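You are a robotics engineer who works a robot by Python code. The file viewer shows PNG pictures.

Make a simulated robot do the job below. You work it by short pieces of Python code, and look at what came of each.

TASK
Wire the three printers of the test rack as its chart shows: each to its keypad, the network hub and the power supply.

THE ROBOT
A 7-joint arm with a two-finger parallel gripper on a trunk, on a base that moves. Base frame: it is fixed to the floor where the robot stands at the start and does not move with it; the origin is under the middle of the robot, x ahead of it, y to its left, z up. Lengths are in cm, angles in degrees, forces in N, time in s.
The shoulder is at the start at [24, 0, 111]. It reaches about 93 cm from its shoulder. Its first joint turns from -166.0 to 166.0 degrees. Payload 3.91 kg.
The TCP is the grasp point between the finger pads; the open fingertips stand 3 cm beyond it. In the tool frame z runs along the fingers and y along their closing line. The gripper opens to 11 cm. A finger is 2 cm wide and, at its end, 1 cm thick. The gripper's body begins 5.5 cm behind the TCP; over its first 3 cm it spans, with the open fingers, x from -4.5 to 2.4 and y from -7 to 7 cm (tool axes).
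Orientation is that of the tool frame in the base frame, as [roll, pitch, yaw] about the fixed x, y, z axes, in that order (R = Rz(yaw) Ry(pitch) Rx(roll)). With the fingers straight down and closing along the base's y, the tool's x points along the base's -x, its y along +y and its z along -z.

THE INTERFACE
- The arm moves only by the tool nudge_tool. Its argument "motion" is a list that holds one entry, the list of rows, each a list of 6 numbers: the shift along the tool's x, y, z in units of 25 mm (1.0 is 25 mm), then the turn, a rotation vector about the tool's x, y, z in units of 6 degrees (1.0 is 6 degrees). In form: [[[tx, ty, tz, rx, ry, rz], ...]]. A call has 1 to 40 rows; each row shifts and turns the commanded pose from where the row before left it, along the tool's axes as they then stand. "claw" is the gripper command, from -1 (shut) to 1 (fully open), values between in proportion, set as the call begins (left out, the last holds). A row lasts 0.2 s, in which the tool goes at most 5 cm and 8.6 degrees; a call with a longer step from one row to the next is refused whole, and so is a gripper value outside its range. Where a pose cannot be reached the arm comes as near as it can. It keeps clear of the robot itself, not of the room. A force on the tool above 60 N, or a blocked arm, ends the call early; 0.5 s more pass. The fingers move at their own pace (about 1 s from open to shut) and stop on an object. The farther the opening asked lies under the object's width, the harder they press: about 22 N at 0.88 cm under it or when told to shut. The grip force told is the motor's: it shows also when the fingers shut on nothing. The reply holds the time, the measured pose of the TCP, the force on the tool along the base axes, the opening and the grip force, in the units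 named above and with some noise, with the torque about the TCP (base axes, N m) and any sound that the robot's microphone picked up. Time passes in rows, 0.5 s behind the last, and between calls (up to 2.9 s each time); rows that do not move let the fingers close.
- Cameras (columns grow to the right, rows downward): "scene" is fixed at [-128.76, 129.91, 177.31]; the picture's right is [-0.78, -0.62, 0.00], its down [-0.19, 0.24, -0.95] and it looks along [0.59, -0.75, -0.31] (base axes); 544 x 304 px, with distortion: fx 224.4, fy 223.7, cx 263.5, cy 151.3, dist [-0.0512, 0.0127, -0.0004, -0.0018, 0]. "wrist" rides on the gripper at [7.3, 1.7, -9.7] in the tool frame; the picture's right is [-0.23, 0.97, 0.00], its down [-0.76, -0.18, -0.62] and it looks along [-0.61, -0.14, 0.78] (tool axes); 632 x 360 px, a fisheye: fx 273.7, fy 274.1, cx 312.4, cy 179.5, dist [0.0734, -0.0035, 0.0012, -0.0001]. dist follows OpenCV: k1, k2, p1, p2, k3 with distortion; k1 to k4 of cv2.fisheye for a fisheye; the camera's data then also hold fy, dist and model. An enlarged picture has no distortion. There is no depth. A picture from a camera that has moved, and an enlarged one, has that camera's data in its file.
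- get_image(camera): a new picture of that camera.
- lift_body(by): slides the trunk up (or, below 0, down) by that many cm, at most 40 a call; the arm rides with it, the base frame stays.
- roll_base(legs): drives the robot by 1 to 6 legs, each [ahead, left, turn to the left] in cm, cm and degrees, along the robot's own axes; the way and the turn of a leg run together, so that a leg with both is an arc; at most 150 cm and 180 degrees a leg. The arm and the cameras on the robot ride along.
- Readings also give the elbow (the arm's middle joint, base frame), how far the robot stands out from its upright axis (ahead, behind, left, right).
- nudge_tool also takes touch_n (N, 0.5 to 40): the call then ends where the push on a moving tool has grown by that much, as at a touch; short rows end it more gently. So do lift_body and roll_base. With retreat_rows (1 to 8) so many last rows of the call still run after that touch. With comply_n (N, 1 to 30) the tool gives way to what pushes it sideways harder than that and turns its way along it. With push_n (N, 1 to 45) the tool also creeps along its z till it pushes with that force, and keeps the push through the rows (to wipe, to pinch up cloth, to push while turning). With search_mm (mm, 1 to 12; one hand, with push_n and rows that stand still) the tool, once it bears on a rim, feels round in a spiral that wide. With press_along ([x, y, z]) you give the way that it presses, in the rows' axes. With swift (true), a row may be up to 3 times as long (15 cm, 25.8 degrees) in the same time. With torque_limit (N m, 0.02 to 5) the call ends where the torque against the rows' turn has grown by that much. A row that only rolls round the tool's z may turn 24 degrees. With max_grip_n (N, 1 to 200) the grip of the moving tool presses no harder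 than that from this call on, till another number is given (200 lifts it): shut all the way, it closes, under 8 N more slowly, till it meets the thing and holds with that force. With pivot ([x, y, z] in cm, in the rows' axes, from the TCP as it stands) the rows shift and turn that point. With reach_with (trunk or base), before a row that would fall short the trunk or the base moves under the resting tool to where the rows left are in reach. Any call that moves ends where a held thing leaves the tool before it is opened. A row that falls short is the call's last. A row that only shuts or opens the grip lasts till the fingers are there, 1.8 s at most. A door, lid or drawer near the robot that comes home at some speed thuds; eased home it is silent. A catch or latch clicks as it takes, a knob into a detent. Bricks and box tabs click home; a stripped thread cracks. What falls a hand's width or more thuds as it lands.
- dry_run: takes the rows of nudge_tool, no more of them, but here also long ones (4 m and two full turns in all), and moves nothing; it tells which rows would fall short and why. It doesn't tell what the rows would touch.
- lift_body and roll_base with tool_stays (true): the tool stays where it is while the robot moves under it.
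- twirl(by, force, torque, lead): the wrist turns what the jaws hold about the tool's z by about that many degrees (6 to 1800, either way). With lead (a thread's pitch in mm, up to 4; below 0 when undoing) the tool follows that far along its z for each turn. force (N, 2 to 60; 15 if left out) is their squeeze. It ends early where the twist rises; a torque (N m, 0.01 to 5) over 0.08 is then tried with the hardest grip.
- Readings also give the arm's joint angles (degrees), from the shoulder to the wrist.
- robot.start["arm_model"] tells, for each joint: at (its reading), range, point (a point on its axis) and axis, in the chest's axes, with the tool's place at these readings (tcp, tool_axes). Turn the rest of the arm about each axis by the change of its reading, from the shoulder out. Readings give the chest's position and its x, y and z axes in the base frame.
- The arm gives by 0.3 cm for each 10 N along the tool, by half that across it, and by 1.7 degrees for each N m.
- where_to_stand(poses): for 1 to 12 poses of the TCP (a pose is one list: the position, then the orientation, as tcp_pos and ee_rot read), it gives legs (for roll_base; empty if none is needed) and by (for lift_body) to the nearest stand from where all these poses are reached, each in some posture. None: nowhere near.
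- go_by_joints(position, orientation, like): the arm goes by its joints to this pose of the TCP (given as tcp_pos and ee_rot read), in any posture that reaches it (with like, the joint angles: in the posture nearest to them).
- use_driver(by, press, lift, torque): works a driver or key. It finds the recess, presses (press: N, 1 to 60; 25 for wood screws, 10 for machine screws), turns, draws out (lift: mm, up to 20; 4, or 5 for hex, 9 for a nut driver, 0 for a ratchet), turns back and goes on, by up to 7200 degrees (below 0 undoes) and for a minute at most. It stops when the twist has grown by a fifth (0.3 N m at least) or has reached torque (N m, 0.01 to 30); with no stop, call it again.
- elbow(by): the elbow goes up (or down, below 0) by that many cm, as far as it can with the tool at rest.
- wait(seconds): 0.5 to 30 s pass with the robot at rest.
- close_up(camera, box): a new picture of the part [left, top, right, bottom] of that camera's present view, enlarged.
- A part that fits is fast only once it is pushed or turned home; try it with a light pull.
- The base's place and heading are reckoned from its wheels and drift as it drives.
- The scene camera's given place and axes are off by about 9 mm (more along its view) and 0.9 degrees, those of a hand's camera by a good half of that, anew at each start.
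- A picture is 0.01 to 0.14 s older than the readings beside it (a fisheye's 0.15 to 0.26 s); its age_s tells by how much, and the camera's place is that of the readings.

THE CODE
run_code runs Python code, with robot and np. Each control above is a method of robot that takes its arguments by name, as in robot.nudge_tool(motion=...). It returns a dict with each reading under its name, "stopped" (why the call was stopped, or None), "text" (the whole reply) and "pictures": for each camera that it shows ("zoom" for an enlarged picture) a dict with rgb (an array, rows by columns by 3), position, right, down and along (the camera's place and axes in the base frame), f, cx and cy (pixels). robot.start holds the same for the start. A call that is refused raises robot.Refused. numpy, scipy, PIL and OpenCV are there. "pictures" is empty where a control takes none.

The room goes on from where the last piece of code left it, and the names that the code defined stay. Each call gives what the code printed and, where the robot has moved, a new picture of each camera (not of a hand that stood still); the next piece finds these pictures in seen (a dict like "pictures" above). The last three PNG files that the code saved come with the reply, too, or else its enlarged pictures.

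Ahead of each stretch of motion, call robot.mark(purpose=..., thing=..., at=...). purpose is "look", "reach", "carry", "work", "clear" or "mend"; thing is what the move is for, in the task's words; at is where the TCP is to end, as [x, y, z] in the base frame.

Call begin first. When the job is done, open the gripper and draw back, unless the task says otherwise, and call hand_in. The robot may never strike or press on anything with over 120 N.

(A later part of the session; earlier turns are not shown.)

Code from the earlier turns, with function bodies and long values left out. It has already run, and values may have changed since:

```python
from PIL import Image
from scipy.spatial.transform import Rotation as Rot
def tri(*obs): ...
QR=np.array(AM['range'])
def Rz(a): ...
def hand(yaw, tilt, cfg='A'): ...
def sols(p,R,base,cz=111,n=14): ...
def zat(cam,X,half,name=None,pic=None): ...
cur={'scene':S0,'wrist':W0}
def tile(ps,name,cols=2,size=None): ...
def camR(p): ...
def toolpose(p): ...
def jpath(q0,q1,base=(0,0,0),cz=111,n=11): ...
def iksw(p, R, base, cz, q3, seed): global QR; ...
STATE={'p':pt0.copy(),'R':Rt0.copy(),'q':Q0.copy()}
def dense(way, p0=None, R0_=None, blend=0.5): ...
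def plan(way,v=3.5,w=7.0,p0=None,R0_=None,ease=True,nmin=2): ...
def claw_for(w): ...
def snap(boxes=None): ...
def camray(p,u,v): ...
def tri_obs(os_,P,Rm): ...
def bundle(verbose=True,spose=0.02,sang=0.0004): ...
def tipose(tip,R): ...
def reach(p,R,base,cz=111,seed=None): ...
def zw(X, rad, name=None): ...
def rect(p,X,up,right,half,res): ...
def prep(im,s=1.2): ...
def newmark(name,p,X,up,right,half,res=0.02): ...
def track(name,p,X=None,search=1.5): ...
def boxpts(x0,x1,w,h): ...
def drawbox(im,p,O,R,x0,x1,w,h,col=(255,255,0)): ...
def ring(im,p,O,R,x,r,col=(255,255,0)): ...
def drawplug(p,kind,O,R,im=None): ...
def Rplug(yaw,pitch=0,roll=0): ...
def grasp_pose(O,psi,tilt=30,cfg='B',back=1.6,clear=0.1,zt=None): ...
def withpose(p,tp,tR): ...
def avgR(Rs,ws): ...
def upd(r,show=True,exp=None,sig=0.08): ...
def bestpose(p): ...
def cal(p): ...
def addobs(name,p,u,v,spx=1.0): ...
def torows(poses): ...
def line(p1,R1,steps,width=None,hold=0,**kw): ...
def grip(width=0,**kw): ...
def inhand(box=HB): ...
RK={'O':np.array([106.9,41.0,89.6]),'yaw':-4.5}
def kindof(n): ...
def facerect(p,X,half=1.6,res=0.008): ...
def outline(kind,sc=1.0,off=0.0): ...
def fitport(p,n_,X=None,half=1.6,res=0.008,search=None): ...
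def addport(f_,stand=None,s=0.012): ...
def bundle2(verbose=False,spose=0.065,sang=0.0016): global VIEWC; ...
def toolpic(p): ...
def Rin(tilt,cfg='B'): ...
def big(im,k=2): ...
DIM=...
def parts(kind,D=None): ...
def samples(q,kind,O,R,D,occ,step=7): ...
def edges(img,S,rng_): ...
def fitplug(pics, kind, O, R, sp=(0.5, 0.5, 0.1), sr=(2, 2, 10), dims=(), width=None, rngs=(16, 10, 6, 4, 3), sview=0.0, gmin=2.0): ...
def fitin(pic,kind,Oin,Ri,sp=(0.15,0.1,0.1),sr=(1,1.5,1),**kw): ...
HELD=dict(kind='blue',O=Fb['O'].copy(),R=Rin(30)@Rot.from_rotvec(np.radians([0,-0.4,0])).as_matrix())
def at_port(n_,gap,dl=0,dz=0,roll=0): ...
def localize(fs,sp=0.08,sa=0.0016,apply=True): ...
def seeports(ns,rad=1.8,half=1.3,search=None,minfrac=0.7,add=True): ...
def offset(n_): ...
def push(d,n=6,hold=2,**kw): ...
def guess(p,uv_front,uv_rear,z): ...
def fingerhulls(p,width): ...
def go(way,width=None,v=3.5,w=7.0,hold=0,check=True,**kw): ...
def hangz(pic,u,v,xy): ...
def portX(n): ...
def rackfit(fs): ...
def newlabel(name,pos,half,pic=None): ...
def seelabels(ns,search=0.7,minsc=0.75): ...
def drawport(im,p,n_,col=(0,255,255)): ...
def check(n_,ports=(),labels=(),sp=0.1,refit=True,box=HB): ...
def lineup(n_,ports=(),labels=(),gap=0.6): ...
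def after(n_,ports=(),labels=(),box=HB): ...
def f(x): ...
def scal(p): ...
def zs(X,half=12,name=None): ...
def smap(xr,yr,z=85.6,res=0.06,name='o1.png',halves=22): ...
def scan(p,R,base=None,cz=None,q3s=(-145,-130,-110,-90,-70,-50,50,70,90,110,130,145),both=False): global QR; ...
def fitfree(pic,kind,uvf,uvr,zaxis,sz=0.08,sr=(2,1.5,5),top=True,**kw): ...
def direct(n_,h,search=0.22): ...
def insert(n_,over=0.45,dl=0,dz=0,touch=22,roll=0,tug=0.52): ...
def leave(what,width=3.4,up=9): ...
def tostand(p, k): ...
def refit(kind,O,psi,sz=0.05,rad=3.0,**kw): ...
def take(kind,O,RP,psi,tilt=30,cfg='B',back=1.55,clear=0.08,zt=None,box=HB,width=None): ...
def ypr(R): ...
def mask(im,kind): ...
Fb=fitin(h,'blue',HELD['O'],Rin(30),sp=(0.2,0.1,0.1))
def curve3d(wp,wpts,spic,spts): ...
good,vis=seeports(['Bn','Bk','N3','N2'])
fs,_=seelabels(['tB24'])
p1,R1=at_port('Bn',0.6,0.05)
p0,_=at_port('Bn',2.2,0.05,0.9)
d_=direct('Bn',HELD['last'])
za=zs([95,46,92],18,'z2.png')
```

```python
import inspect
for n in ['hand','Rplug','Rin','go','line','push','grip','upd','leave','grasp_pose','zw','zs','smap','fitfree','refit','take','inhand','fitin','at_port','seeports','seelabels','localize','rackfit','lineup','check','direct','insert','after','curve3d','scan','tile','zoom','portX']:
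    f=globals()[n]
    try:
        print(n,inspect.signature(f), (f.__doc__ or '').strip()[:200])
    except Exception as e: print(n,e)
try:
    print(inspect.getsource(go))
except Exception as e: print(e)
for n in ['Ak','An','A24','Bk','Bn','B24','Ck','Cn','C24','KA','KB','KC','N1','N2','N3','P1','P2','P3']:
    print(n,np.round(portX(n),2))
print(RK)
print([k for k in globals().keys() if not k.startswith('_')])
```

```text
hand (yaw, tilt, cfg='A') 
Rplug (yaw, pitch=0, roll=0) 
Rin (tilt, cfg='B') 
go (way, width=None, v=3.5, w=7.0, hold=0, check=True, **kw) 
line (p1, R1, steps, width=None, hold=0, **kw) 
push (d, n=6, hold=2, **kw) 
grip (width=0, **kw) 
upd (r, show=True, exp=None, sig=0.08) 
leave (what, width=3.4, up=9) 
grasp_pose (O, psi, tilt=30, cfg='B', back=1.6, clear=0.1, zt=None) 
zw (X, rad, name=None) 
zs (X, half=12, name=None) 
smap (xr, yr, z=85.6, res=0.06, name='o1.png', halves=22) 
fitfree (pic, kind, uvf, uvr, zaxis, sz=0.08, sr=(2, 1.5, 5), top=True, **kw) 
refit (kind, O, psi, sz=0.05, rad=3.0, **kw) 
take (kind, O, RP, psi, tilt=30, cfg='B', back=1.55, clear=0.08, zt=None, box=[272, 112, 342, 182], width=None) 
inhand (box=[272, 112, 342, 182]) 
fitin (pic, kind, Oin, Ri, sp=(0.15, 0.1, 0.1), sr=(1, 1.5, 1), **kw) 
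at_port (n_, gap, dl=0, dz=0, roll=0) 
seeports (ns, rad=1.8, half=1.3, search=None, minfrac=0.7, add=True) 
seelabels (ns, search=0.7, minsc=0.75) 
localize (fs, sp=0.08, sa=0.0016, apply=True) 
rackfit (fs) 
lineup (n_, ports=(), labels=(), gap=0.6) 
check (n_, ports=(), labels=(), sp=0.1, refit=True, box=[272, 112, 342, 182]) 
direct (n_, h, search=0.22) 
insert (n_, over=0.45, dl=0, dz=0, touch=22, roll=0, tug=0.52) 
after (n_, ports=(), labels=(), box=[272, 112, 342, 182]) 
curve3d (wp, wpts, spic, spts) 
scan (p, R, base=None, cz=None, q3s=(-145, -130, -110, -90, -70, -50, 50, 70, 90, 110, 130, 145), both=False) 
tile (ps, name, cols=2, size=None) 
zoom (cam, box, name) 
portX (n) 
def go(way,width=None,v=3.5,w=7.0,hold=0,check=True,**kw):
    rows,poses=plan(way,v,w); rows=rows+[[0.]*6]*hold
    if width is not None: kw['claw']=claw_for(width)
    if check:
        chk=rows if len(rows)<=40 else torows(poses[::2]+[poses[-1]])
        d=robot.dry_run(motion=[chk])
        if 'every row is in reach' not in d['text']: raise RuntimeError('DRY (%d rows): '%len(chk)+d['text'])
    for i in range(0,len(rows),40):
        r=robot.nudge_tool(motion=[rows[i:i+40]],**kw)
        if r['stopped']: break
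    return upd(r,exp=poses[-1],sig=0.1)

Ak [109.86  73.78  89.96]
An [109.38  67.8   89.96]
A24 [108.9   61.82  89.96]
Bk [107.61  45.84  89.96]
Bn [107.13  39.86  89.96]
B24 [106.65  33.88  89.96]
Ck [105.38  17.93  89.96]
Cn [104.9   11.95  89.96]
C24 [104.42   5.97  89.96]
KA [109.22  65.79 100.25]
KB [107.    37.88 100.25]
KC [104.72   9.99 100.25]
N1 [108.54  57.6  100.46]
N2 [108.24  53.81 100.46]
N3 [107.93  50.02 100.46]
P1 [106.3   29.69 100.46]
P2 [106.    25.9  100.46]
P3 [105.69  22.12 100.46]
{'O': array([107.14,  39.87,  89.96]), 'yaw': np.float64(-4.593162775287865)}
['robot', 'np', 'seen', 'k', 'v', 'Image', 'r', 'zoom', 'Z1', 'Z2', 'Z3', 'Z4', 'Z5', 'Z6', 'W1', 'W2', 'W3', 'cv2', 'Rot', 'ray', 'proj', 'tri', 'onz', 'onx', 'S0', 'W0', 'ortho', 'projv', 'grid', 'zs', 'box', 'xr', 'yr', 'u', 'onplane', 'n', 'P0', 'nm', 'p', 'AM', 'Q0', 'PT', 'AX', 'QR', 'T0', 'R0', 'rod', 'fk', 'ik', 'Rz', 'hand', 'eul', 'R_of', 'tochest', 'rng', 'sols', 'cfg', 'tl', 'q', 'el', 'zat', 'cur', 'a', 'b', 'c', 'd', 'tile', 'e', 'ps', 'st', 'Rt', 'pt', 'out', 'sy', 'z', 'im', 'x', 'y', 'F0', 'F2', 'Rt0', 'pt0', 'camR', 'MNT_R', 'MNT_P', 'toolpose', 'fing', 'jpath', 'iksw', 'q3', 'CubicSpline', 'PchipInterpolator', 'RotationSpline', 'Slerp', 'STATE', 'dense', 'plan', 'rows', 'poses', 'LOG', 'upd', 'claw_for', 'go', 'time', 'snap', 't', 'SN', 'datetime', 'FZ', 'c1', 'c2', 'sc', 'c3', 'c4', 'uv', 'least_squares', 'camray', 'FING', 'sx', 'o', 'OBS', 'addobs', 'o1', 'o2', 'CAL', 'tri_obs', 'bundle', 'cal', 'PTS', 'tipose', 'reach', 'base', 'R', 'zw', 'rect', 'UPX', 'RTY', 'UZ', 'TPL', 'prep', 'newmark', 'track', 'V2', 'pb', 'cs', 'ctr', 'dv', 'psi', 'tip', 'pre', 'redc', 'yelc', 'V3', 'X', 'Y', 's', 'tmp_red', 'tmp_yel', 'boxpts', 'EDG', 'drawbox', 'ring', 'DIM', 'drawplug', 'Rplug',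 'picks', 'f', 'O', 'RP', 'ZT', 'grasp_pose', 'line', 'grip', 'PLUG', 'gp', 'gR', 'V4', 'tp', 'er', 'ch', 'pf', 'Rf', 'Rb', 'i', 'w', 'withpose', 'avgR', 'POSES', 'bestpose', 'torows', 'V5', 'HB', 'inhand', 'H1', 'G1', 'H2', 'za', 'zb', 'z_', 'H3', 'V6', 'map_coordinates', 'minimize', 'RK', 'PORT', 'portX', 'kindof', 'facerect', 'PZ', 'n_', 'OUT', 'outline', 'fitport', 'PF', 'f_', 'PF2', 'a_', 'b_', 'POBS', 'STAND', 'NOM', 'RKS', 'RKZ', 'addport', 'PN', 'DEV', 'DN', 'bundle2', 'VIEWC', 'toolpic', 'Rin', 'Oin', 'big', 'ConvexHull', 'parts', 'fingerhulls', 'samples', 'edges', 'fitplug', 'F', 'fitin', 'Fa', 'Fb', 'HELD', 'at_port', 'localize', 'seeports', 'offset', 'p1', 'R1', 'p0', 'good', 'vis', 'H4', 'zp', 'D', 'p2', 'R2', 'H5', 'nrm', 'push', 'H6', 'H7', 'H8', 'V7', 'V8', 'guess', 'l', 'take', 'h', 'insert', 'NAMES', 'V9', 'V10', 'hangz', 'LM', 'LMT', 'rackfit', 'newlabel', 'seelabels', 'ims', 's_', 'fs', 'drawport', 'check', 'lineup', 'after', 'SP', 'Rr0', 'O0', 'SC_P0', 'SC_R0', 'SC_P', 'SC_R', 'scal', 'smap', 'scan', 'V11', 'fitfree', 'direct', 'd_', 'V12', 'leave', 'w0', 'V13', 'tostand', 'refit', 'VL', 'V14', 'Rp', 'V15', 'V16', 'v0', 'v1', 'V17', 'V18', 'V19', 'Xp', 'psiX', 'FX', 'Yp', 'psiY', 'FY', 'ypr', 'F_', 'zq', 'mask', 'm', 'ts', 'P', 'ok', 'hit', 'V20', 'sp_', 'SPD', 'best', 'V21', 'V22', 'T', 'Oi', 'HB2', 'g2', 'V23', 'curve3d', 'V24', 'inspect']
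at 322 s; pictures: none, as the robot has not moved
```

```python
print(DIM)
smap((55,112),(25,92),z=85.6,res=0.06,name='o1.png')
```

```text
{'blue': {'L': 2.8, 'W': 1.6, 'H': 1.3, 'r': 0.136, 'tl': 1.1, 'tw': 1.14, 'th': 0.82, 'ch': 0.17}, 'grey': {'L': 2.79, 'W': 1.585, 'H': 1.02, 'r': 0.133, 'tl': 0.72, 'tw': 1.2, 'th': 0.44, 'ch': 0.28}, 'orange': {'L': 2.8, 'W': 1.185, 'H': 1.185, 'r': 0.05, 'tl': 0.75, 'tw': 0.54, 'th': 0.54, 'ch': 0.17}}
at 322 s; pictures: o1.png
```

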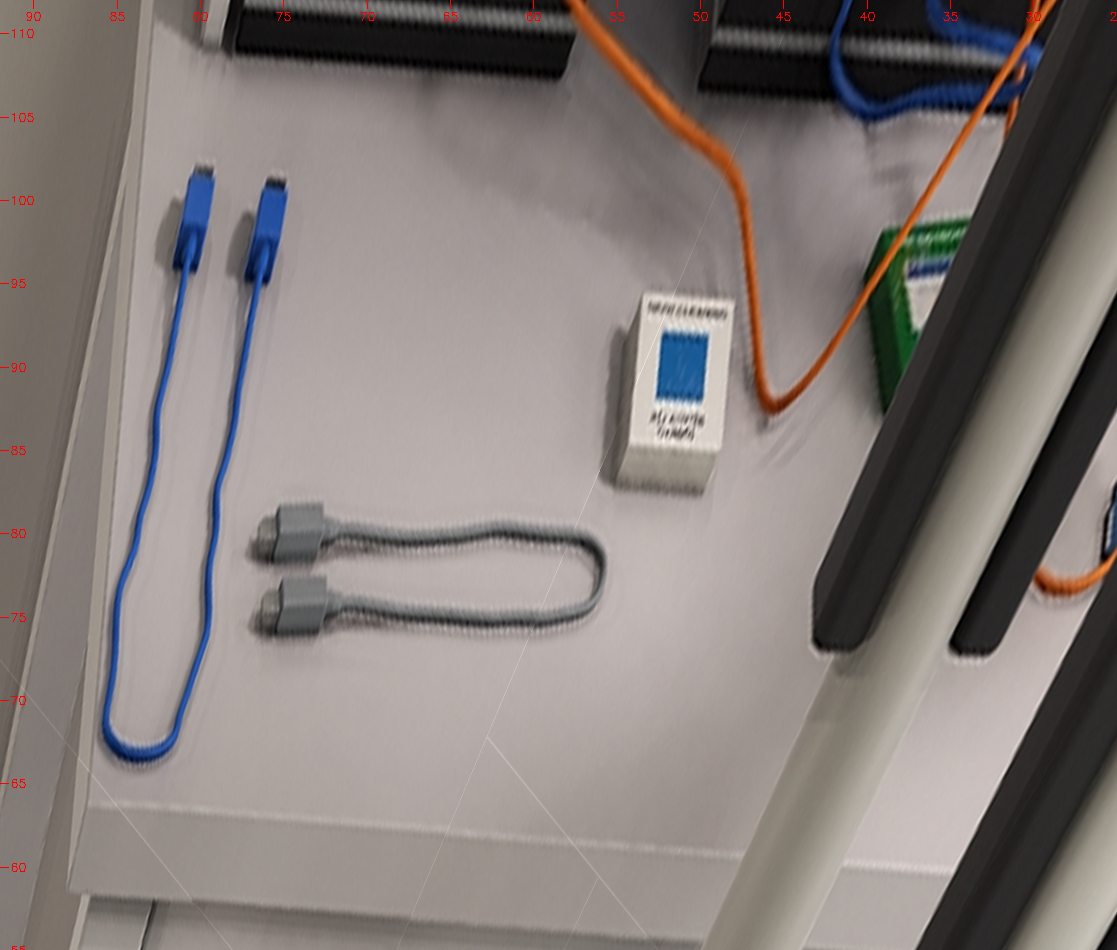

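```python
gp,gR=grasp_pose([79.7,75.5,85.45],88,30,'B',1.5,0.05)
print(gp,gR)
scan(gp,gR)
print()
gp2,gR2=grasp_pose([75.3,75.3,85.45],88,30,'B',1.5,0.05)
scan(gp2,gR2)
print(QR)
```

```text
[79.6  72.5  88.12] [[-0.03 -1.    0.02]
 [-0.87  0.03  0.5 ]
 [-0.5   0.   -0.87]]
   [  26.  109. -110.  122.   94.  -34.    4.] elbow [ 76.  30. 122.]
   [ 32.  75. -90. 122.  77. -68.   1.] elbow [ 75.  27. 102.]
   [ 26.  46. -70. 122.  61. -96. -10.] elbow [69. 33. 87.]
   [  13.   31.  -50.  122.   50. -110.  -20.] elbow [64. 40. 81.]
   [ -92.   75.   90.  122.  -49. -111. -111.] elbow [ 46.  77. 102.]
   [ -86.  109.  110.  122.  -70.  -80. -128.] elbow [ 50.  76. 122.]

   [  26.  111. -110.  129.   85.  -33.   17.] elbow [ 76.  30. 123.]
   [ 33.  71. -90. 129.  72. -72.   7.] elbow [74. 26. 99.]
   [  26.   39.  -70.  129.   57. -102.   -7.] elbow [66. 35. 84.]
   [  11.   25.  -50.  129.   46. -114.  -18.] elbow [61. 41. 79.]
   [ -99.   71.   90.  129.  -46. -114. -108.] elbow [42. 76. 99.]
   [ -92.  111.  110.  129.  -69.  -80. -130.] elbow [ 46.  76. 123.]
[[-164.  164.]
 [ -66.  124.]
 [-147.  147.]
 [   2.  147.]
 [-164.  164.]
 [-115.  115.]
 [-172.  172.]]
at 322 s; pictures: none, as the robot has not moved
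```

```python
w0=leave('blue plug in printer B NET port',3.3,9)
Xp=np.array([79.7,75.5,85.45]); psiX=88
gp,gR=grasp_pose(Xp,psiX,30,'B',1.5,0.05); pre=gp-4.5*gR[:,2]
robot.mark(purpose='reach',thing='grey keypad cable plug for printer B',at=[float(x) for x in gp])
way=[w0,([94,45,110],hand(10,30,'B')),(pre-8*gR[:,2]+[0,1,2],hand(78,30,'B')),(pre,gR)]
r=go(way,v=3.8,w=7.5,hold=2)
V25=zw(Xp+[-1.5,-1.5,0],5.5,'z2.png')
```

```text
t 322.6 stop None | p [104.04  40.08  92.47] rot [-179.94   30.52  175.5 ] | F [0.0, -0.1, 0.0] T [0.02, -0.02, 0.01] | grip 3.29 0.0 
   q [53.3, 93.8, -94.2, 104.9, 65.9, -68.8, 61.8] elbow [68.37, 15.01, 113.01] base [19.68, 42.37, -0.4] cz 111.05 ['mean force: [-0.04, 0.8, -0.44]'] 
   dev [-0.06 -0.09  0.01] [-0.03 -0.07 -0.09]
t 327.1 stop None | p [79.41 70.15 92.09] rot [179.77  30.15 -91.71] | F [-1.0, -0.9, 0.4] T [0.01, -0.01, 0.0] | grip 3.29 0.1 
   q [35.3, 88.6, -88.8, 125.4, 88.8, -61.6, 1.7] elbow [75.49, 23.81, 108.63] base [19.68, 42.37, -0.4] cz 109.48 ['mean force: [0.16, 0.32, 0.11]'] 
   dev [-0.14 -0.13  0.09] [0.16 0.19 0.41]
at 327 s; pictures: scene, wrist, z2.png
```

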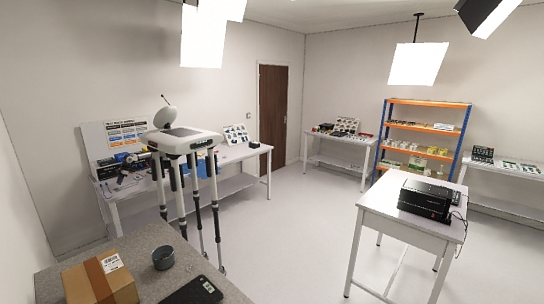

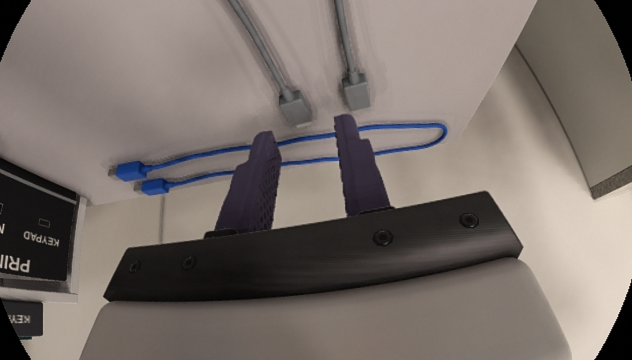

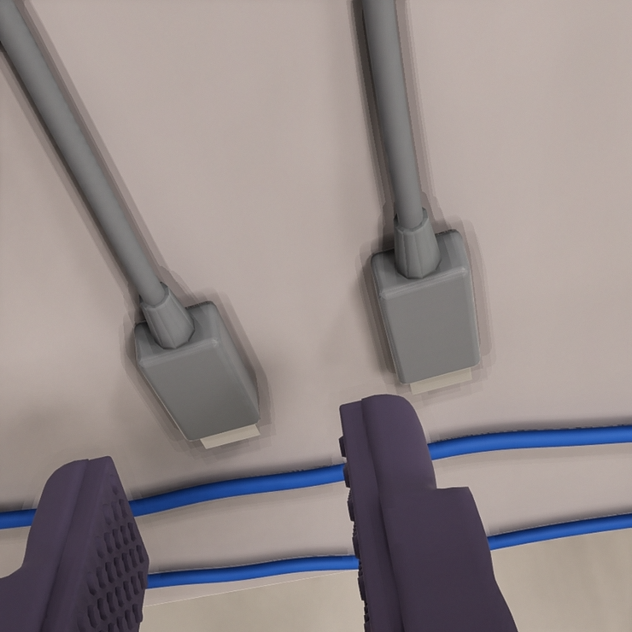

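```python
Yp,psiY,FY=fitfree(V25,'grey',(440,372),(423,281),85.47)
Xp,psiX,FX=fitfree(V25,'grey',(224,430),(178,350),85.47)
Xp,psiX,FX=refit('grey',Xp,psiX)
# blue cable in front of Bk
zs(np.array([100,47,93.]),14,'z2.png')
```

```text
len 2.65 O [75.96 75.22 85.45] psi 90.7 roll,pitch(+down) [-0.75 -0.55] sd [0.09 0.01 0.06 0.94 0.71 0.38]
len 2.69 O [80.31 75.39 85.47] psi 94.1 roll,pitch(+down) [ 0.99 -0.35] sd [0.08 0.02 0.05 1.15 0.63 0.46]
[80.31 75.45 85.43] 92.80981124339755 [ 0.06 -0.   -0.03  0.19 -0.23 -1.29]
at 327 s; pictures: z1.png, z2.png
```

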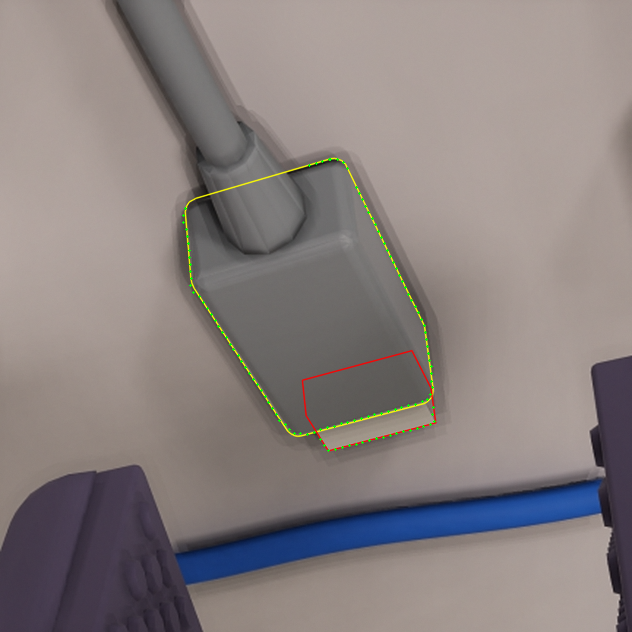

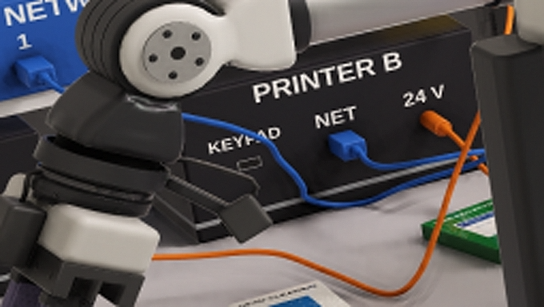

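```python
gp,gR=grasp_pose(Xp,psiX,30,'B',1.5,0.05)
robot.mark(purpose='reach',thing='grey keypad cable plug for printer B',at=[float(x) for x in gp])
F=take('grey',Xp,Rplug(psiX),psiX,back=1.5,clear=0.05)
print(HELD['O'])
```

```text
t 329.9 stop None | p [80.41 72.46 88.12] rot [179.96  29.88 -87.26] | F [-0.7, -0.7, 0.7] T [0.01, 0.01, 0.01] | grip 3.29 0.0 
   q [31.1, 85.0, -92.8, 119.9, 86.6, -60.3, -4.6] elbow [76.77, 26.34, 106.23] base [19.68, 42.37, -0.4] cz 109.48 [] 
   dev [-0.07  0.01  0.  ] [-0.13  0.03 -0.05]
t 330.8 stop None | p [80.4  72.46 88.12] rot [179.97  29.88 -87.26] | F [0.0, 0.4, 0.8] T [0.03, 0.01, 0.02] | grip 1.53 21.9 
   q [31.1, 85.0, -92.8, 119.9, 86.6, -60.3, -4.6] elbow [76.77, 26.34, 106.23] base [19.68, 42.37, -0.4] cz 109.48 ['mean force: [-0.25, -0.19, 0.25]'] 
   dev [-0.03 -0.    0.01] [ 0. -0. -0.]
in hand [-1.4  -0.03  3.97] plug axes [ 3.2  -0.03 -2.73] shift [ 0.2  -0.03 -0.05] roll,pitch(+down),yaw [ 1.04 -1.16  0.47] sd [0.04 0.01 0.02 0.37 0.24 0.12]
[-1.4  -0.03  3.97]
at 331 s; pictures: scene, wrist, z1.png
```

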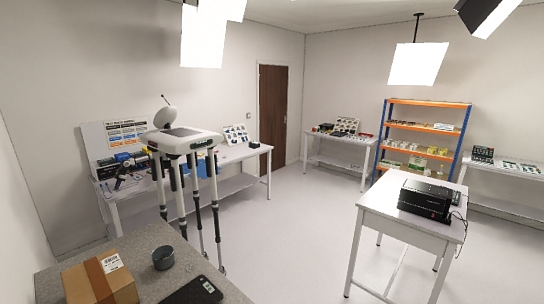

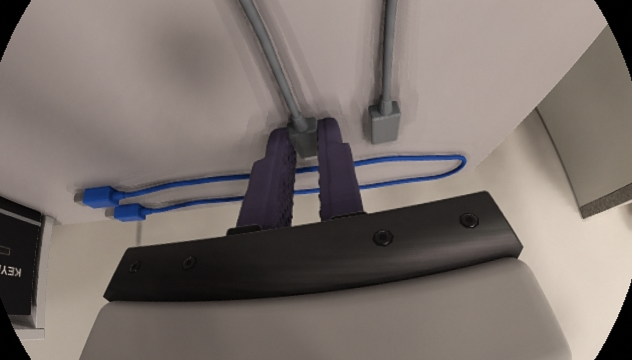

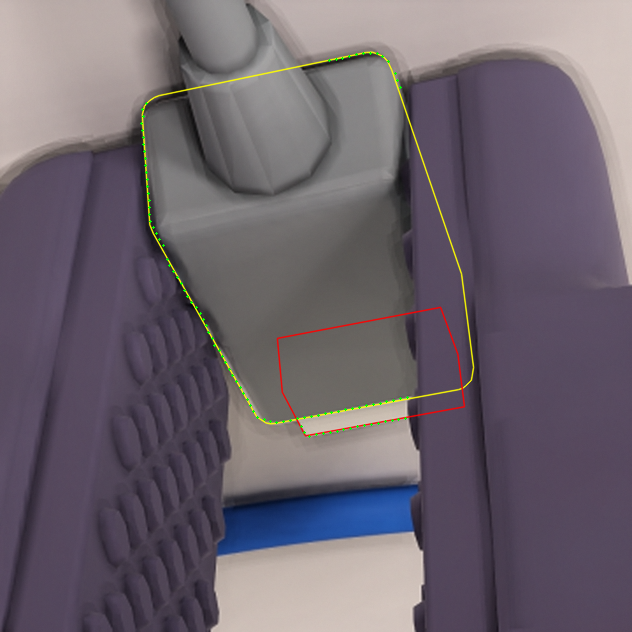

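```python
p1,R1=at_port('Bk',3.5,0,7.0); print(p1)
robot.mark(purpose='carry',thing='grey keypad cable plug to printer B KEYPAD port',at=[float(x) for x in at_port('Bk',0.6)[0]])
way=[(STATE['p']+[0,-1,11],STATE['R']),([85,62,111],hand(60,30,'B')),(p1+[-3,3,8],hand(5,30,'B')),(p1,R1)]
r=go(way,v=3.5,w=7,hold=2)
h=inhand(); F=fitin(h,'grey',HELD['O'],HELD['R'],sp=(0.15,0.08,0.1),sr=(1,2,1)); Image.fromarray(F['vis'][0]).save('z1.png')
zs(np.array([95,52,92.]),20,'z2.png')
```

```text
[99.94 46.48 99.69]
t 335.4 stop None | p [99.92 46.43 99.77] rot [-179.8    30.27  175.59] | F [0.3, 0.5, 0.6] T [-0.01, 0.01, 0.02] | grip 1.53 21.8 
   q [49.8, 102.6, -87.7, 111.4, 74.3, -76.1, 70.0] elbow [69.34, 17.38, 118.26] base [19.68, 42.37, -0.4] cz 110.29 ['mean force: [-0.38, 0.18, -0.43]'] 
   dev [-0.03 -0.06  0.1 ] [-0.2  -0.26  0.08]
in hand [-1.31  0.03  3.8 ] plug axes [ 3.04  0.03 -2.64] shift [-0.16  0.06  0.1 ] roll,pitch(+down),yaw [0.45 0.03 0.96] sd [0.03 0.01 0.02 0.35 0.19 0.11]
at 335 s; pictures: scene, wrist, z1.png, z2.png
```

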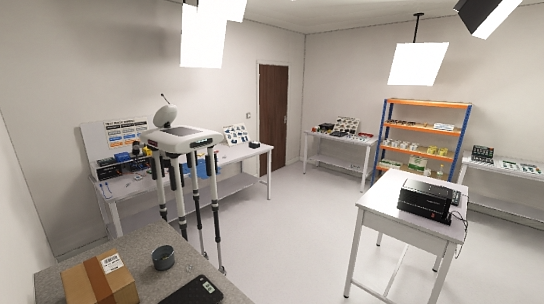

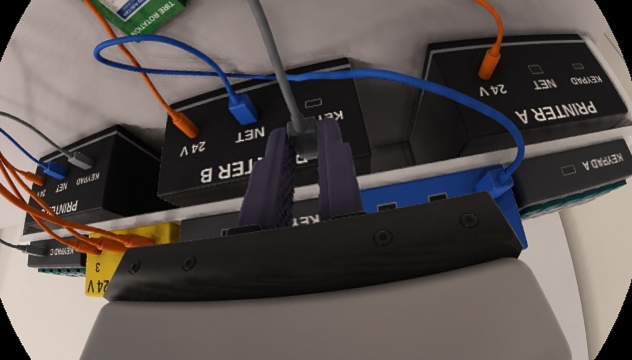

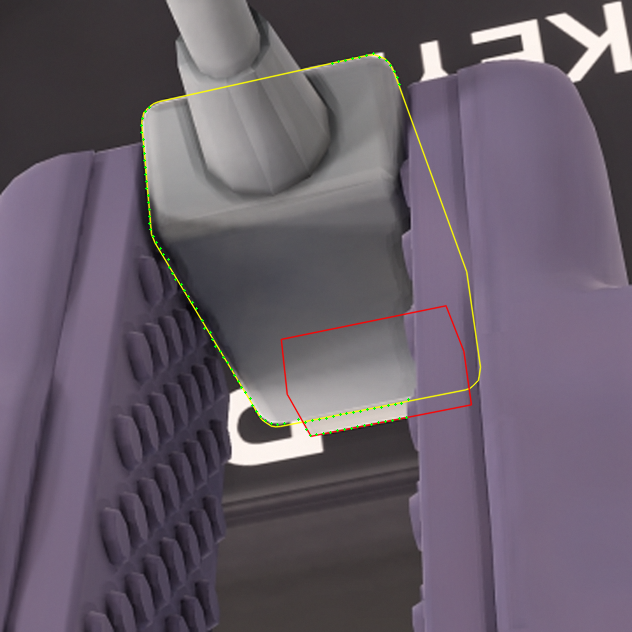

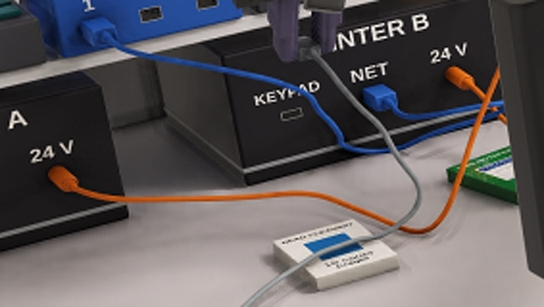

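```python
HELD['O']=(F['O']+HELD['O']*0.3)/1.3
good,vis=seeports(['Bk','An','Ak','KA']); fs,v2=seelabels(['tBn','tB24','tA24'])
localize(good+fs,sp=0.12)
sp=zs(np.array([100,47,93.]),14,'z2.png')
W=cur['wrist']
print(type(sp))
tile(vis[:1]+[h],'z1.png')
```

```text
Bk [0.03 0.1 ] scale 0.988 frac 1.00
  An [0.11 0.09] scale 0.979 frac 1.00
  Ak [0.13 0.09] scale 0.990 frac 1.00
  KA [0.07 0.07] scale 0.992 frac 1.00
   tBn [-0.03  0.1 ] score 1.00
   tB24 [-0.05  0.09] score 0.99
   tA24 [0.09 0.08] score 1.00
localize: dp [-0.08  0.03 -0.02] dr [ 0.01  0.05 -0.04] res [0.7 0.3 0.2 1.6 0.7 0.3 0.7]
<class 'dict'>
at 335 s; pictures: z2.png, z1.png
```

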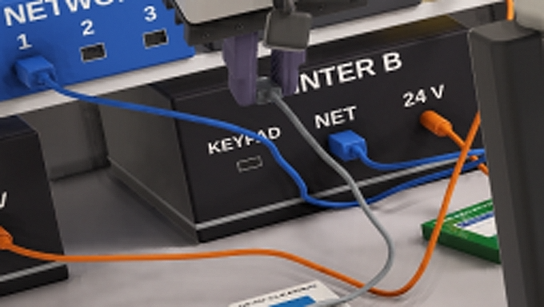

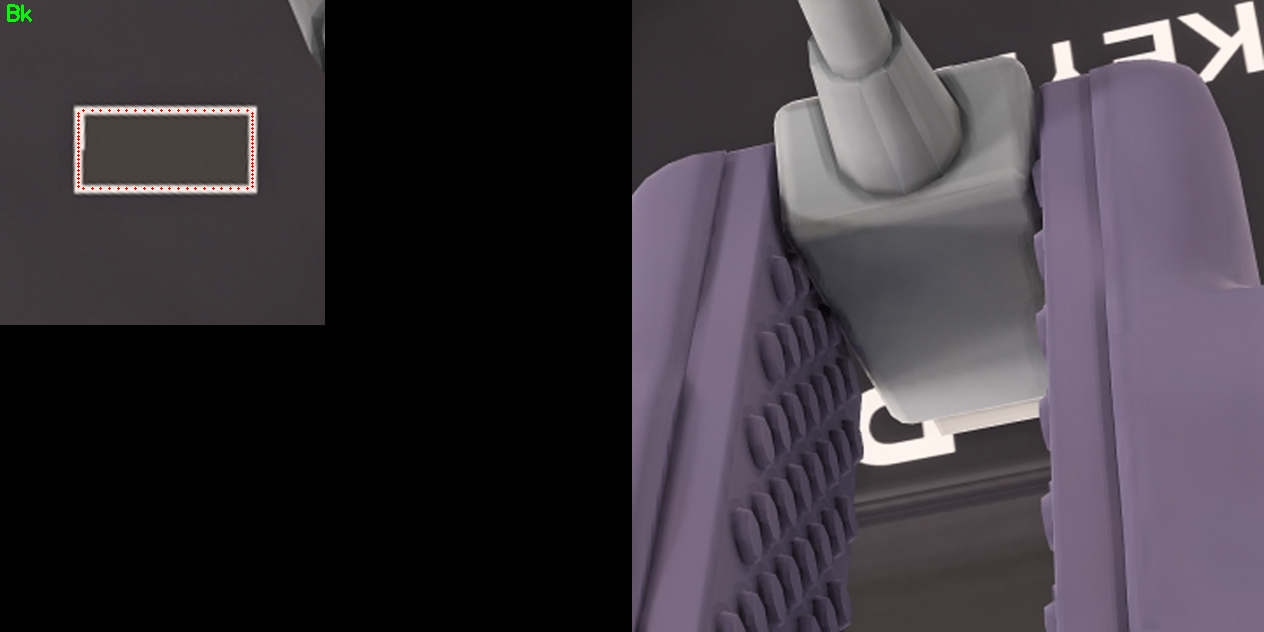

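```python
curve3d(W,[(200,75),(240,77),(270,78),(300,77),(330,75),(360,75),(400,80),(450,95),(500,120)],sp,[(60,90),(120,106),(180,116),(230,126),(262,139),(280,162),(298,180),(308,199),(340,206),(380,198),(430,180),(480,165)])
print('Bk in rack',Rz(RK['yaw']).T@(portX('Bk')-RK['O']))
```

```text
(200, 75) [103.13  36.75  86.56] rack [-3.75 -3.43 -3.39] 0.0
(240, 77) [106.3   39.12  85.21] rack [-0.77 -0.81 -4.74] 0.04
(270, 78) [107.02  42.1   85.97] rack [-0.29  2.21 -3.99] 0.01
(300, 77) [101.62  46.33  92.23] rack [-6.01  5.99  2.27] 0.0
(330, 75) [99.16 48.5  95.07] rack [-8.65  7.96  5.11] 0.01
(360, 75) [98.31 49.92 96.3 ] rack [-9.6   9.31  6.34] 0.01
(400, 80) [98.14 51.54 97.23] rack [-9.9  10.91  7.28] 0.02
(450, 95) [98.52 53.51 98.25] rack [-9.68 12.91  8.3 ] 0.04
(500, 120) [99.78 55.92 99.3 ] rack [-8.62 15.41  9.35] 0.03
Bk in rack [-0.    5.99 -0.  ]
at 335 s; pictures: none, as the robot has not moved
```

```python
pa,Ra=at_port('Bk',1.2,0,4.0); pb_,_=at_port('Bk',0.9,0,0.8); p1,R1=at_port('Bk',0.6)
r=go([(pa,Ra),(pb_,Ra),(p1,R1)],v=2.0,hold=2)
check('Bk',['N3','N2'],['tBn','tB24']); d_=direct('Bk',HELD['last'])
```

```text
t 337.3 stop None | p [102.94  46.19  92.55] rot [179.98  30.01 175.29] | F [-0.3, 0.3, -0.4] T [-0.02, -0.02, -0.01] | grip 1.53 22.2 
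   q [46.4, 95.5, -95.4, 106.0, 65.7, -71.2, 70.0] elbow [71.44, 18.31, 114.1] base [19.68, 42.37, -0.4] cz 111.11 ['mean force: [0.24, 0.1, -0.22]'] 
   dev [-0.01 -0.01 -0.08] [ 0.01 -0.01 -0.11]
  N3 [-0.73 -0.09] scale 1.003 frac 0.00
  N2 [-0.11 -0.26] scale 1.014 frac 0.00
   tBn [ 0.05 -0.05] score 0.85
   tB24 [ 0.03 -0.05] score 1.00
localize: dp [-0.01  0.05  0.05] dr [-0.01 -0.   -0.01] res [0.3 0.2]
in hand [-1.38  0.01  3.91] plug axes [ 3.15  0.01 -2.7 ] shift [ 0.07 -0.01 -0.04] roll,pitch(+down),yaw [ 1.18 -0.25  1.06] sd [0.04 0.01 0.02 0.36 0.22 0.12]
nose - port (in,left,up) [-0.55  0.02 -0.05] angles [ 0.   -0.27 -0.12]
direct: port is left -0.065 up 0.005 of the model; points 26, seen 1.00
at 337 s; pictures: scene, wrist, z1.png
```

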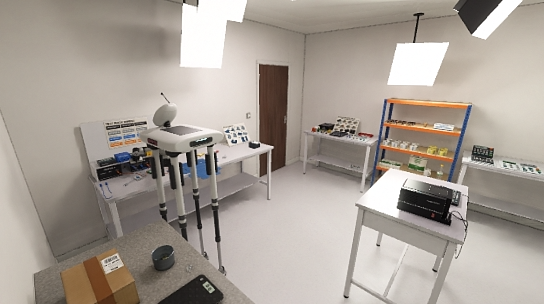

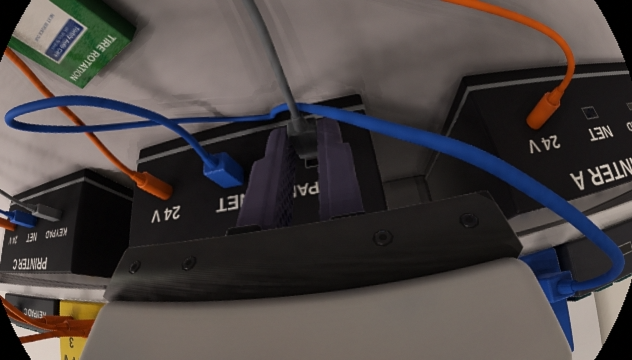

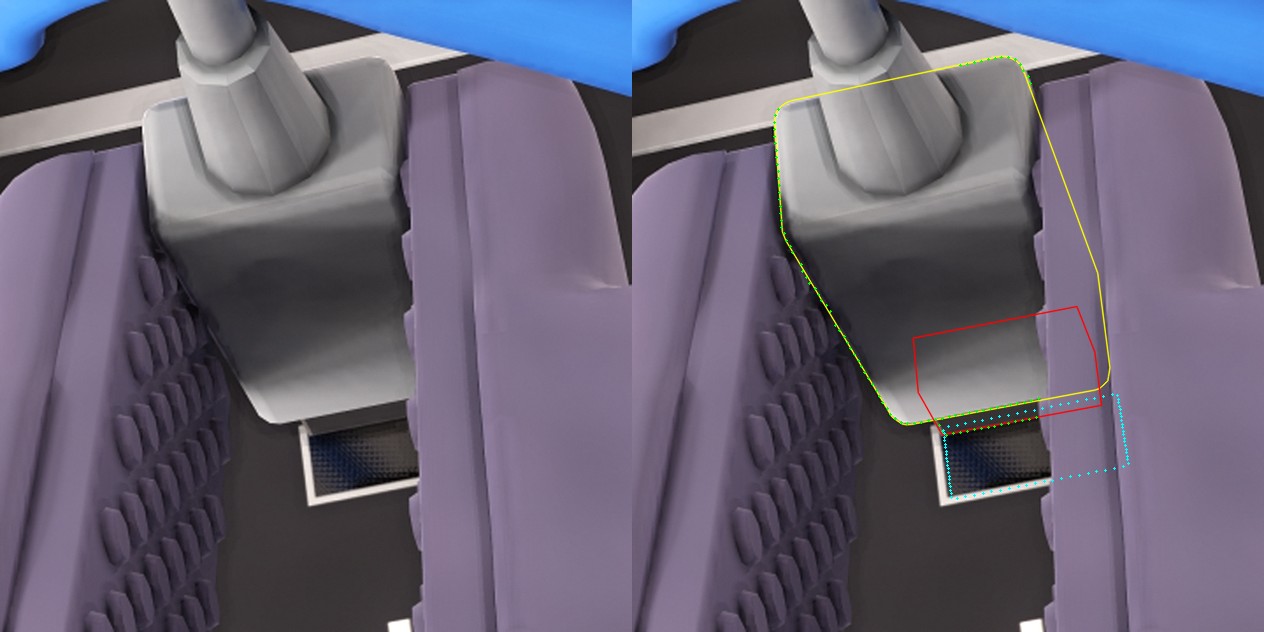

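```python
r=insert('Bk',dl=d_[0],dz=d_[1],over=0.45,tug=0.52); after('Bk',[],['tBn','tB24'])
smap((60,110),(35,88),z=85.6,res=0.06,name='o1.png')
```

```text
nose - port (in,left,up) [-0.55  0.02 -0.05] angles [ 0.   -0.27 -0.12]
t 340.3 stop None | p [104.61  46.04  92.62] rot [179.96  29.37 175.27] | F [-8.1, -0.3, 0.1] T [0.01, 0.23, -0.01] | grip 1.53 22.2 
   q [45.0, 96.3, -95.3, 102.1, 68.0, -70.4, 67.3] elbow [71.82, 18.96, 114.44] base [19.68, 42.37, -0.4] cz 110.65 ['mean force: [-8.43, 0.9, -0.06]', 'heard: snap'] 
   dev None None
nose - port (in,left,up) [ 1.1  -0.04 -0.08] angles [ 0.03  0.37 -0.12]
t 341.2 stop None | p [104.58  45.93  92.64] rot [179.64  29.88 175.29] | F [5.5, 2.2, -2.6] T [0.08, -0.07, 0.06] | grip 1.53 21.9 
   q [45.5, 96.2, -95.2, 102.8, 67.4, -70.1, 67.5] elbow [71.82, 18.67, 114.28] base [19.69, 42.37, -0.4] cz 110.6 ['mean force: [4.27, 2.2, -2.5]'] 
   dev None None
   tBn [ 0.06 -0.01] score 0.98
   tB24 [ 0.05 -0.02] score 1.00
localize: dp [-0.02  0.07  0.02] dr [-0.04  0.    0.01] res [0.2 0.2]
in hand [-1.28  0.02  3.83] plug axes [ 3.01  0.02 -2.69] shift [-0.12  0.01  0.02] roll,pitch(+down),yaw [0.49 1.46 0.6 ] sd [0.04 0.01 0.02 0.34 0.29 0.13]
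body front - port [-0.04 -0.05  0.02]
at 341 s; pictures: scene, wrist, z1.png, o1.png
```

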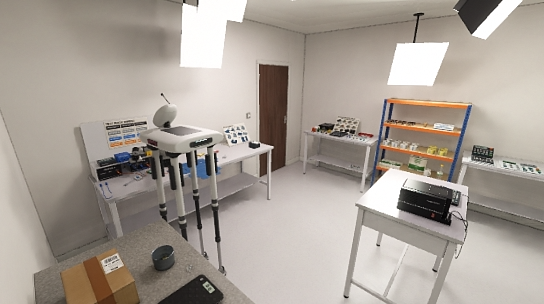

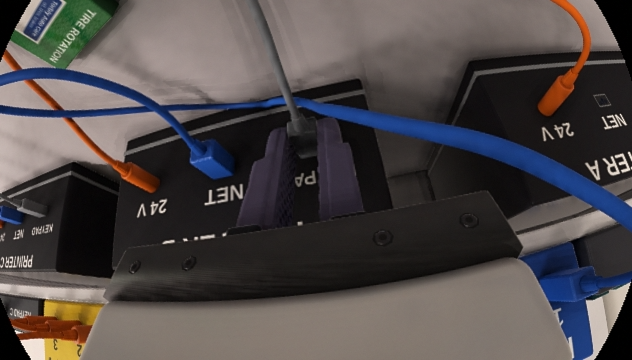

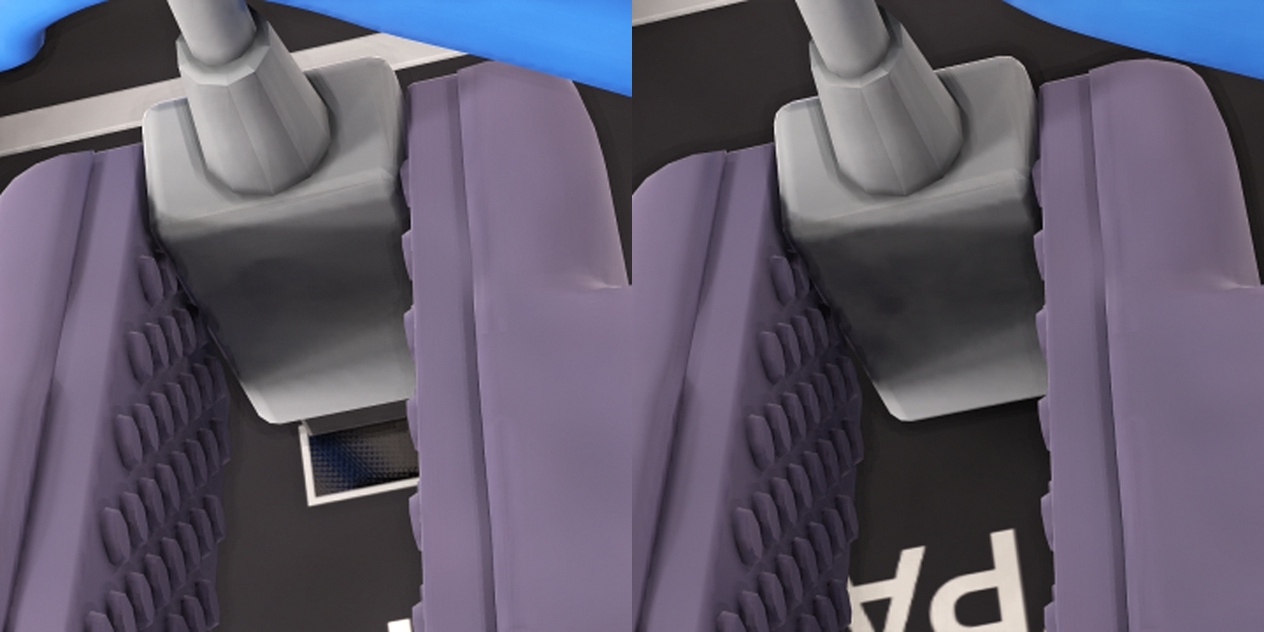

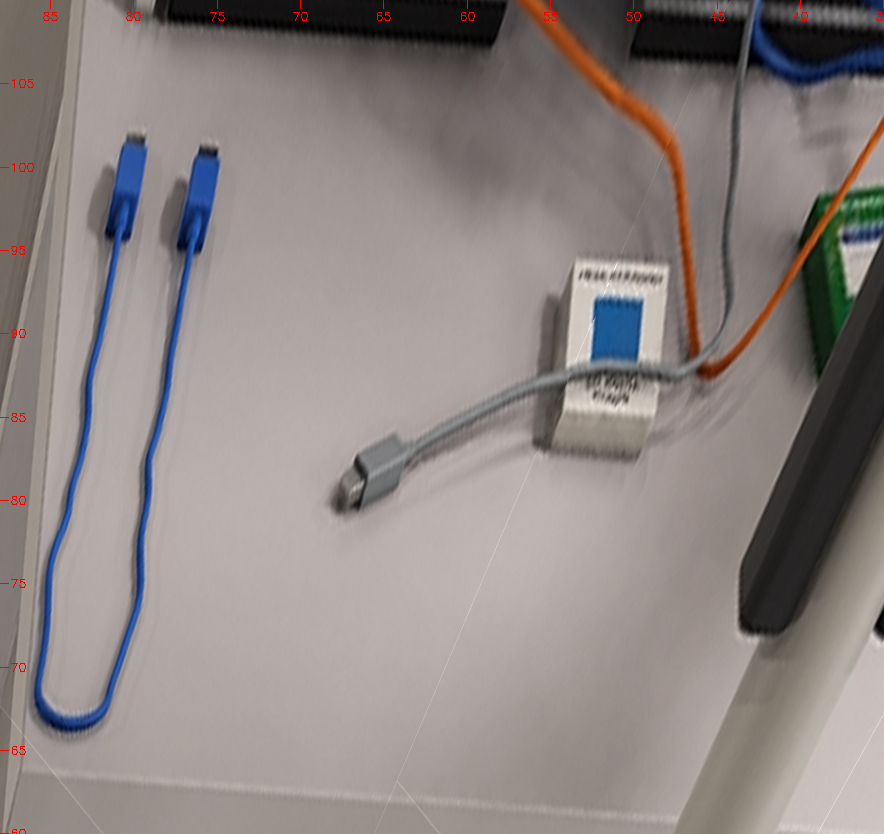

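```python
zs(np.array([82,64,85.5]),5,'z2.png')
w0=leave('grey plug in printer B KEYPAD port',3.3,9)
Xp=np.array([81.2,66.3,85.47]); psiX=108
gp,gR=grasp_pose(Xp,psiX,30,'B',1.5,0.05); pre=gp-4.5*gR[:,2]
robot.mark(purpose='reach',thing='other plug of the grey keypad cable',at=[float(x) for x in gp])
way=[w0,([95,49,111],hand(12,30,'B')),(pre-8*gR[:,2]+[0,2,3],hand(95,30,'B')),(pre,gR)]
r=go(way,v=3.8,w=7.5,hold=2)
V26=zw(Xp+[0.3,-1.2,0],4,'z1.png')
```

```text
t 342.4 stop None | p [104.55  45.98  92.66] rot [179.7   29.85 175.42] | F [-0.2, -0.5, -0.7] T [-0.02, 0.05, -0.04] | grip 3.29 0.1 
   q [45.5, 96.1, -95.2, 102.7, 67.5, -70.1, 67.3] elbow [71.82, 18.74, 114.29] base [19.68, 42.37, -0.4] cz 110.63 ['mean force: [0.25, 0.29, -0.86]'] 
   dev [-0.03 -0.06 -0.  ] [-0.01  0.03  0.09]
t 347.3 stop None | p [82.75 61.33 92.04] rot [179.87  30.09 -72.19] | F [-0.2, 0.3, 0.5] T [0.01, -0.01, 0.0] | grip 3.29 0.0 
   q [45.6, 79.1, -84.5, 118.4, 100.9, -75.7, -37.1] elbow [71.19, 19.22, 103.83] base [19.68, 42.37, -0.4] cz 110.59 ['mean force: [0.16, -0.38, 0.03]'] 
   dev [-0.09  0.04  0.04] [ 0.05  0.13 -0.12]
at 347 s; pictures: scene, wrist, z2.png, z1.png
```

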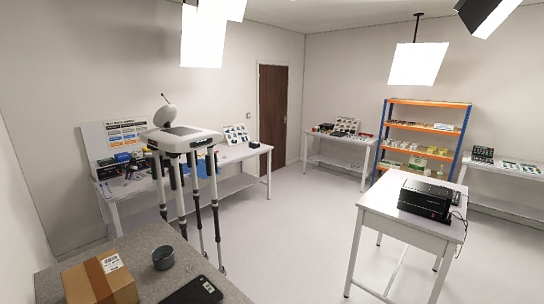

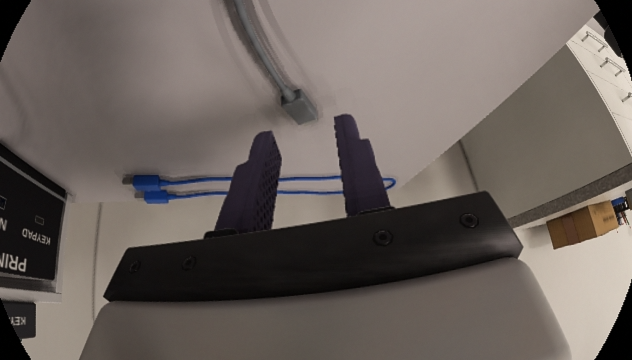

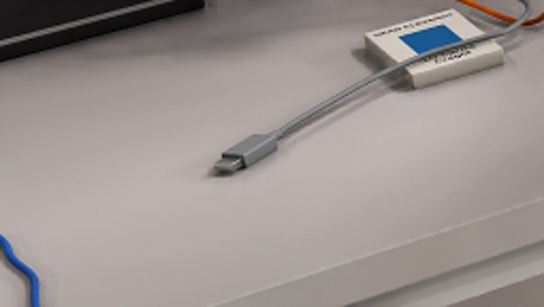

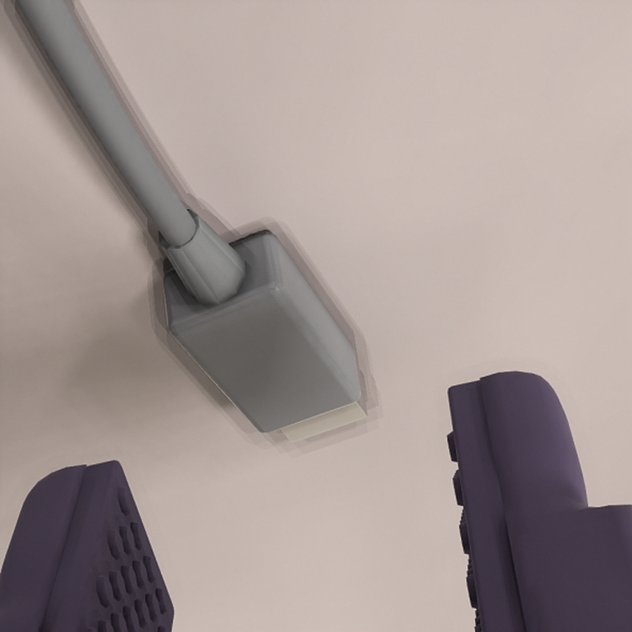

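```python
Xp,psiX,FX=fitfree(V26,'grey',(308,413),(224,312),85.47)
Xp,psiX,FX=refit('grey',Xp,psiX)
```

```text
len 2.51 O [81.49 66.08 85.62] psi 118.1 roll,pitch(+down) [ 0.7  -0.49] sd [0.05 0.02 0.04 0.75 0.36 0.23]
[81.49 65.99 85.68] 118.34751906215001 [-0.08  0.04  0.06  0.36  0.71  0.22]
at 347 s; pictures: z1.png
```

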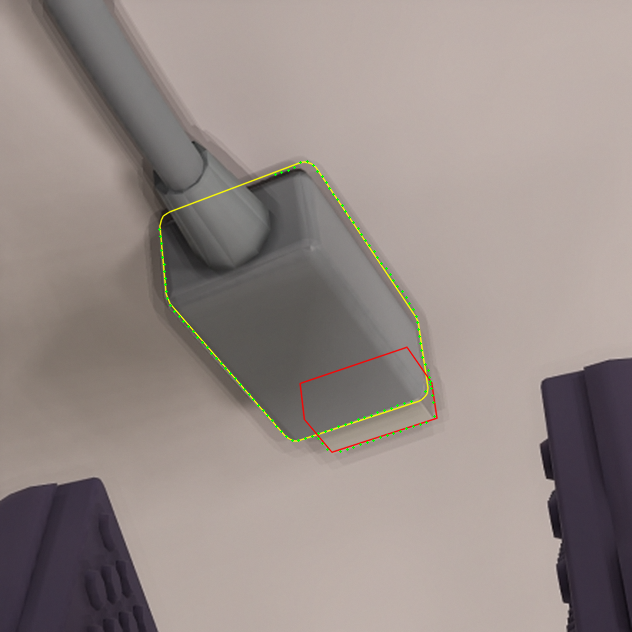

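```python
c=cal(VL)['position']; O=Xp+(Xp-c)*((85.45-Xp[2])/(Xp[2]-c[2])); print(O)
F=fitplug([cal(VL)],'grey',O,Rplug(psiX),sp=(0.3,0.3,0.02),sr=(1.5,1,4),width=3.3,rngs=(8,6,4,3,3))
print(F['O'],F['x'][:6],F['sd'][:6]); tile([VL,F['vis'][0]],'z1.png')
```

```text
[81.43 66.31 85.45]
[81.43 66.4  85.41] [ 0.07 -0.04 -0.04 -0.92 -0.34  0.99] [0.02 0.01 0.02 0.6  0.22 0.18]
at 347 s; pictures: z1.png
```

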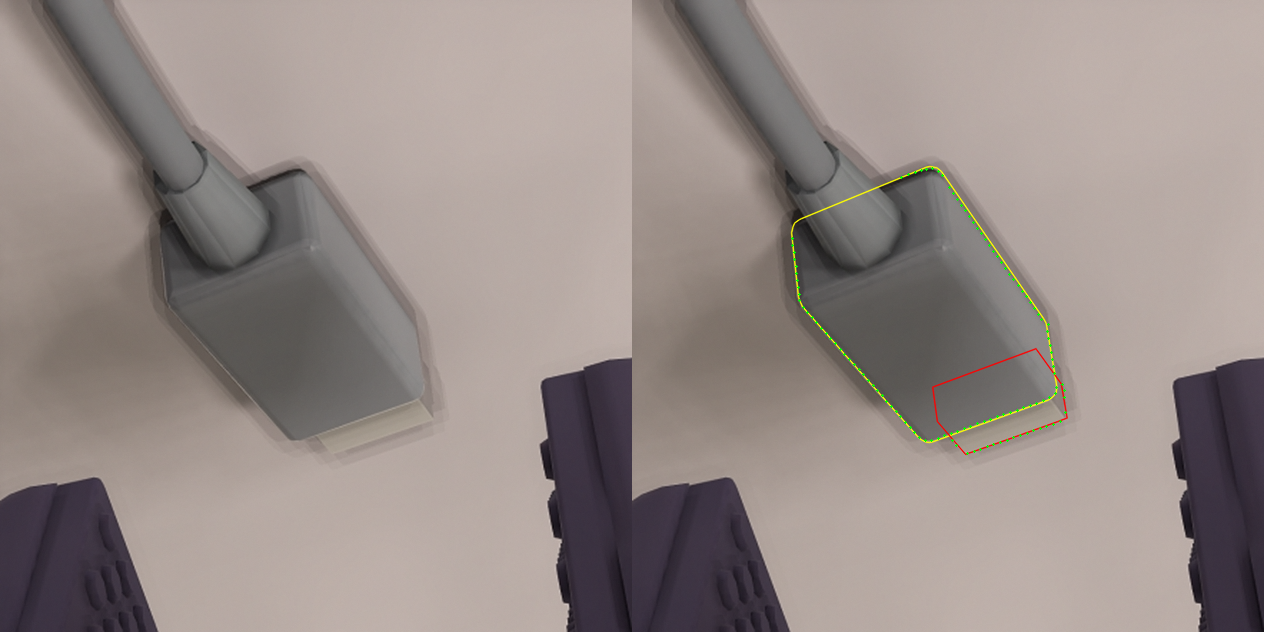

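```python
Xp=np.array([81.44,66.33,85.45]); psiX=119.2
gp,gR=grasp_pose(Xp,psiX,30,'B',1.5,0.05)
robot.mark(purpose='reach',thing='other plug of the grey keypad cable',at=[float(x) for x in gp])
F=take('grey',Xp,Rplug(psiX),psiX,back=1.5,clear=0.05)
print(HELD['O'])
```

```text
t 350.1 stop None | p [82.89 63.73 88.13] rot [179.82  30.1  -60.82] | F [0.1, 0.2, -0.7] T [0.05, 0.0, 0.03] | grip 3.29 0.1 
   q [40.0, 75.8, -87.5, 112.4, 100.4, -77.7, -49.1] elbow [73.07, 22.07, 101.47] base [19.68, 42.37, -0.4] cz 110.59 [] 
   dev [-0.02  0.03  0.02] [0.01 0.19 0.08]
t 350.9 stop None | p [82.89 63.74 88.13] rot [179.81  30.1  -60.82] | F [-0.6, -0.2, 0.6] T [0.02, -0.01, 0.0] | grip 1.5 21.9 
   q [40.0, 75.8, -87.5, 112.4, 100.4, -77.7, -49.1] elbow [73.07, 22.07, 101.47] base [19.68, 42.37, -0.4] cz 110.59 ['mean force: [-0.14, 0.09, -0.14]'] 
   dev [-0.01  0.01  0.01] [-0.  0. -0.]
in hand [-1.37 -0.01  3.94] plug axes [ 3.15 -0.01 -2.72] shift [ 0.19 -0.01 -0.04] roll,pitch(+down),yaw [ 0.53 -0.81  0.74] sd [0.04 0.01 0.02 0.41 0.22 0.15]
[-1.37 -0.01  3.94]
at 351 s; pictures: scene, wrist, z1.png
```

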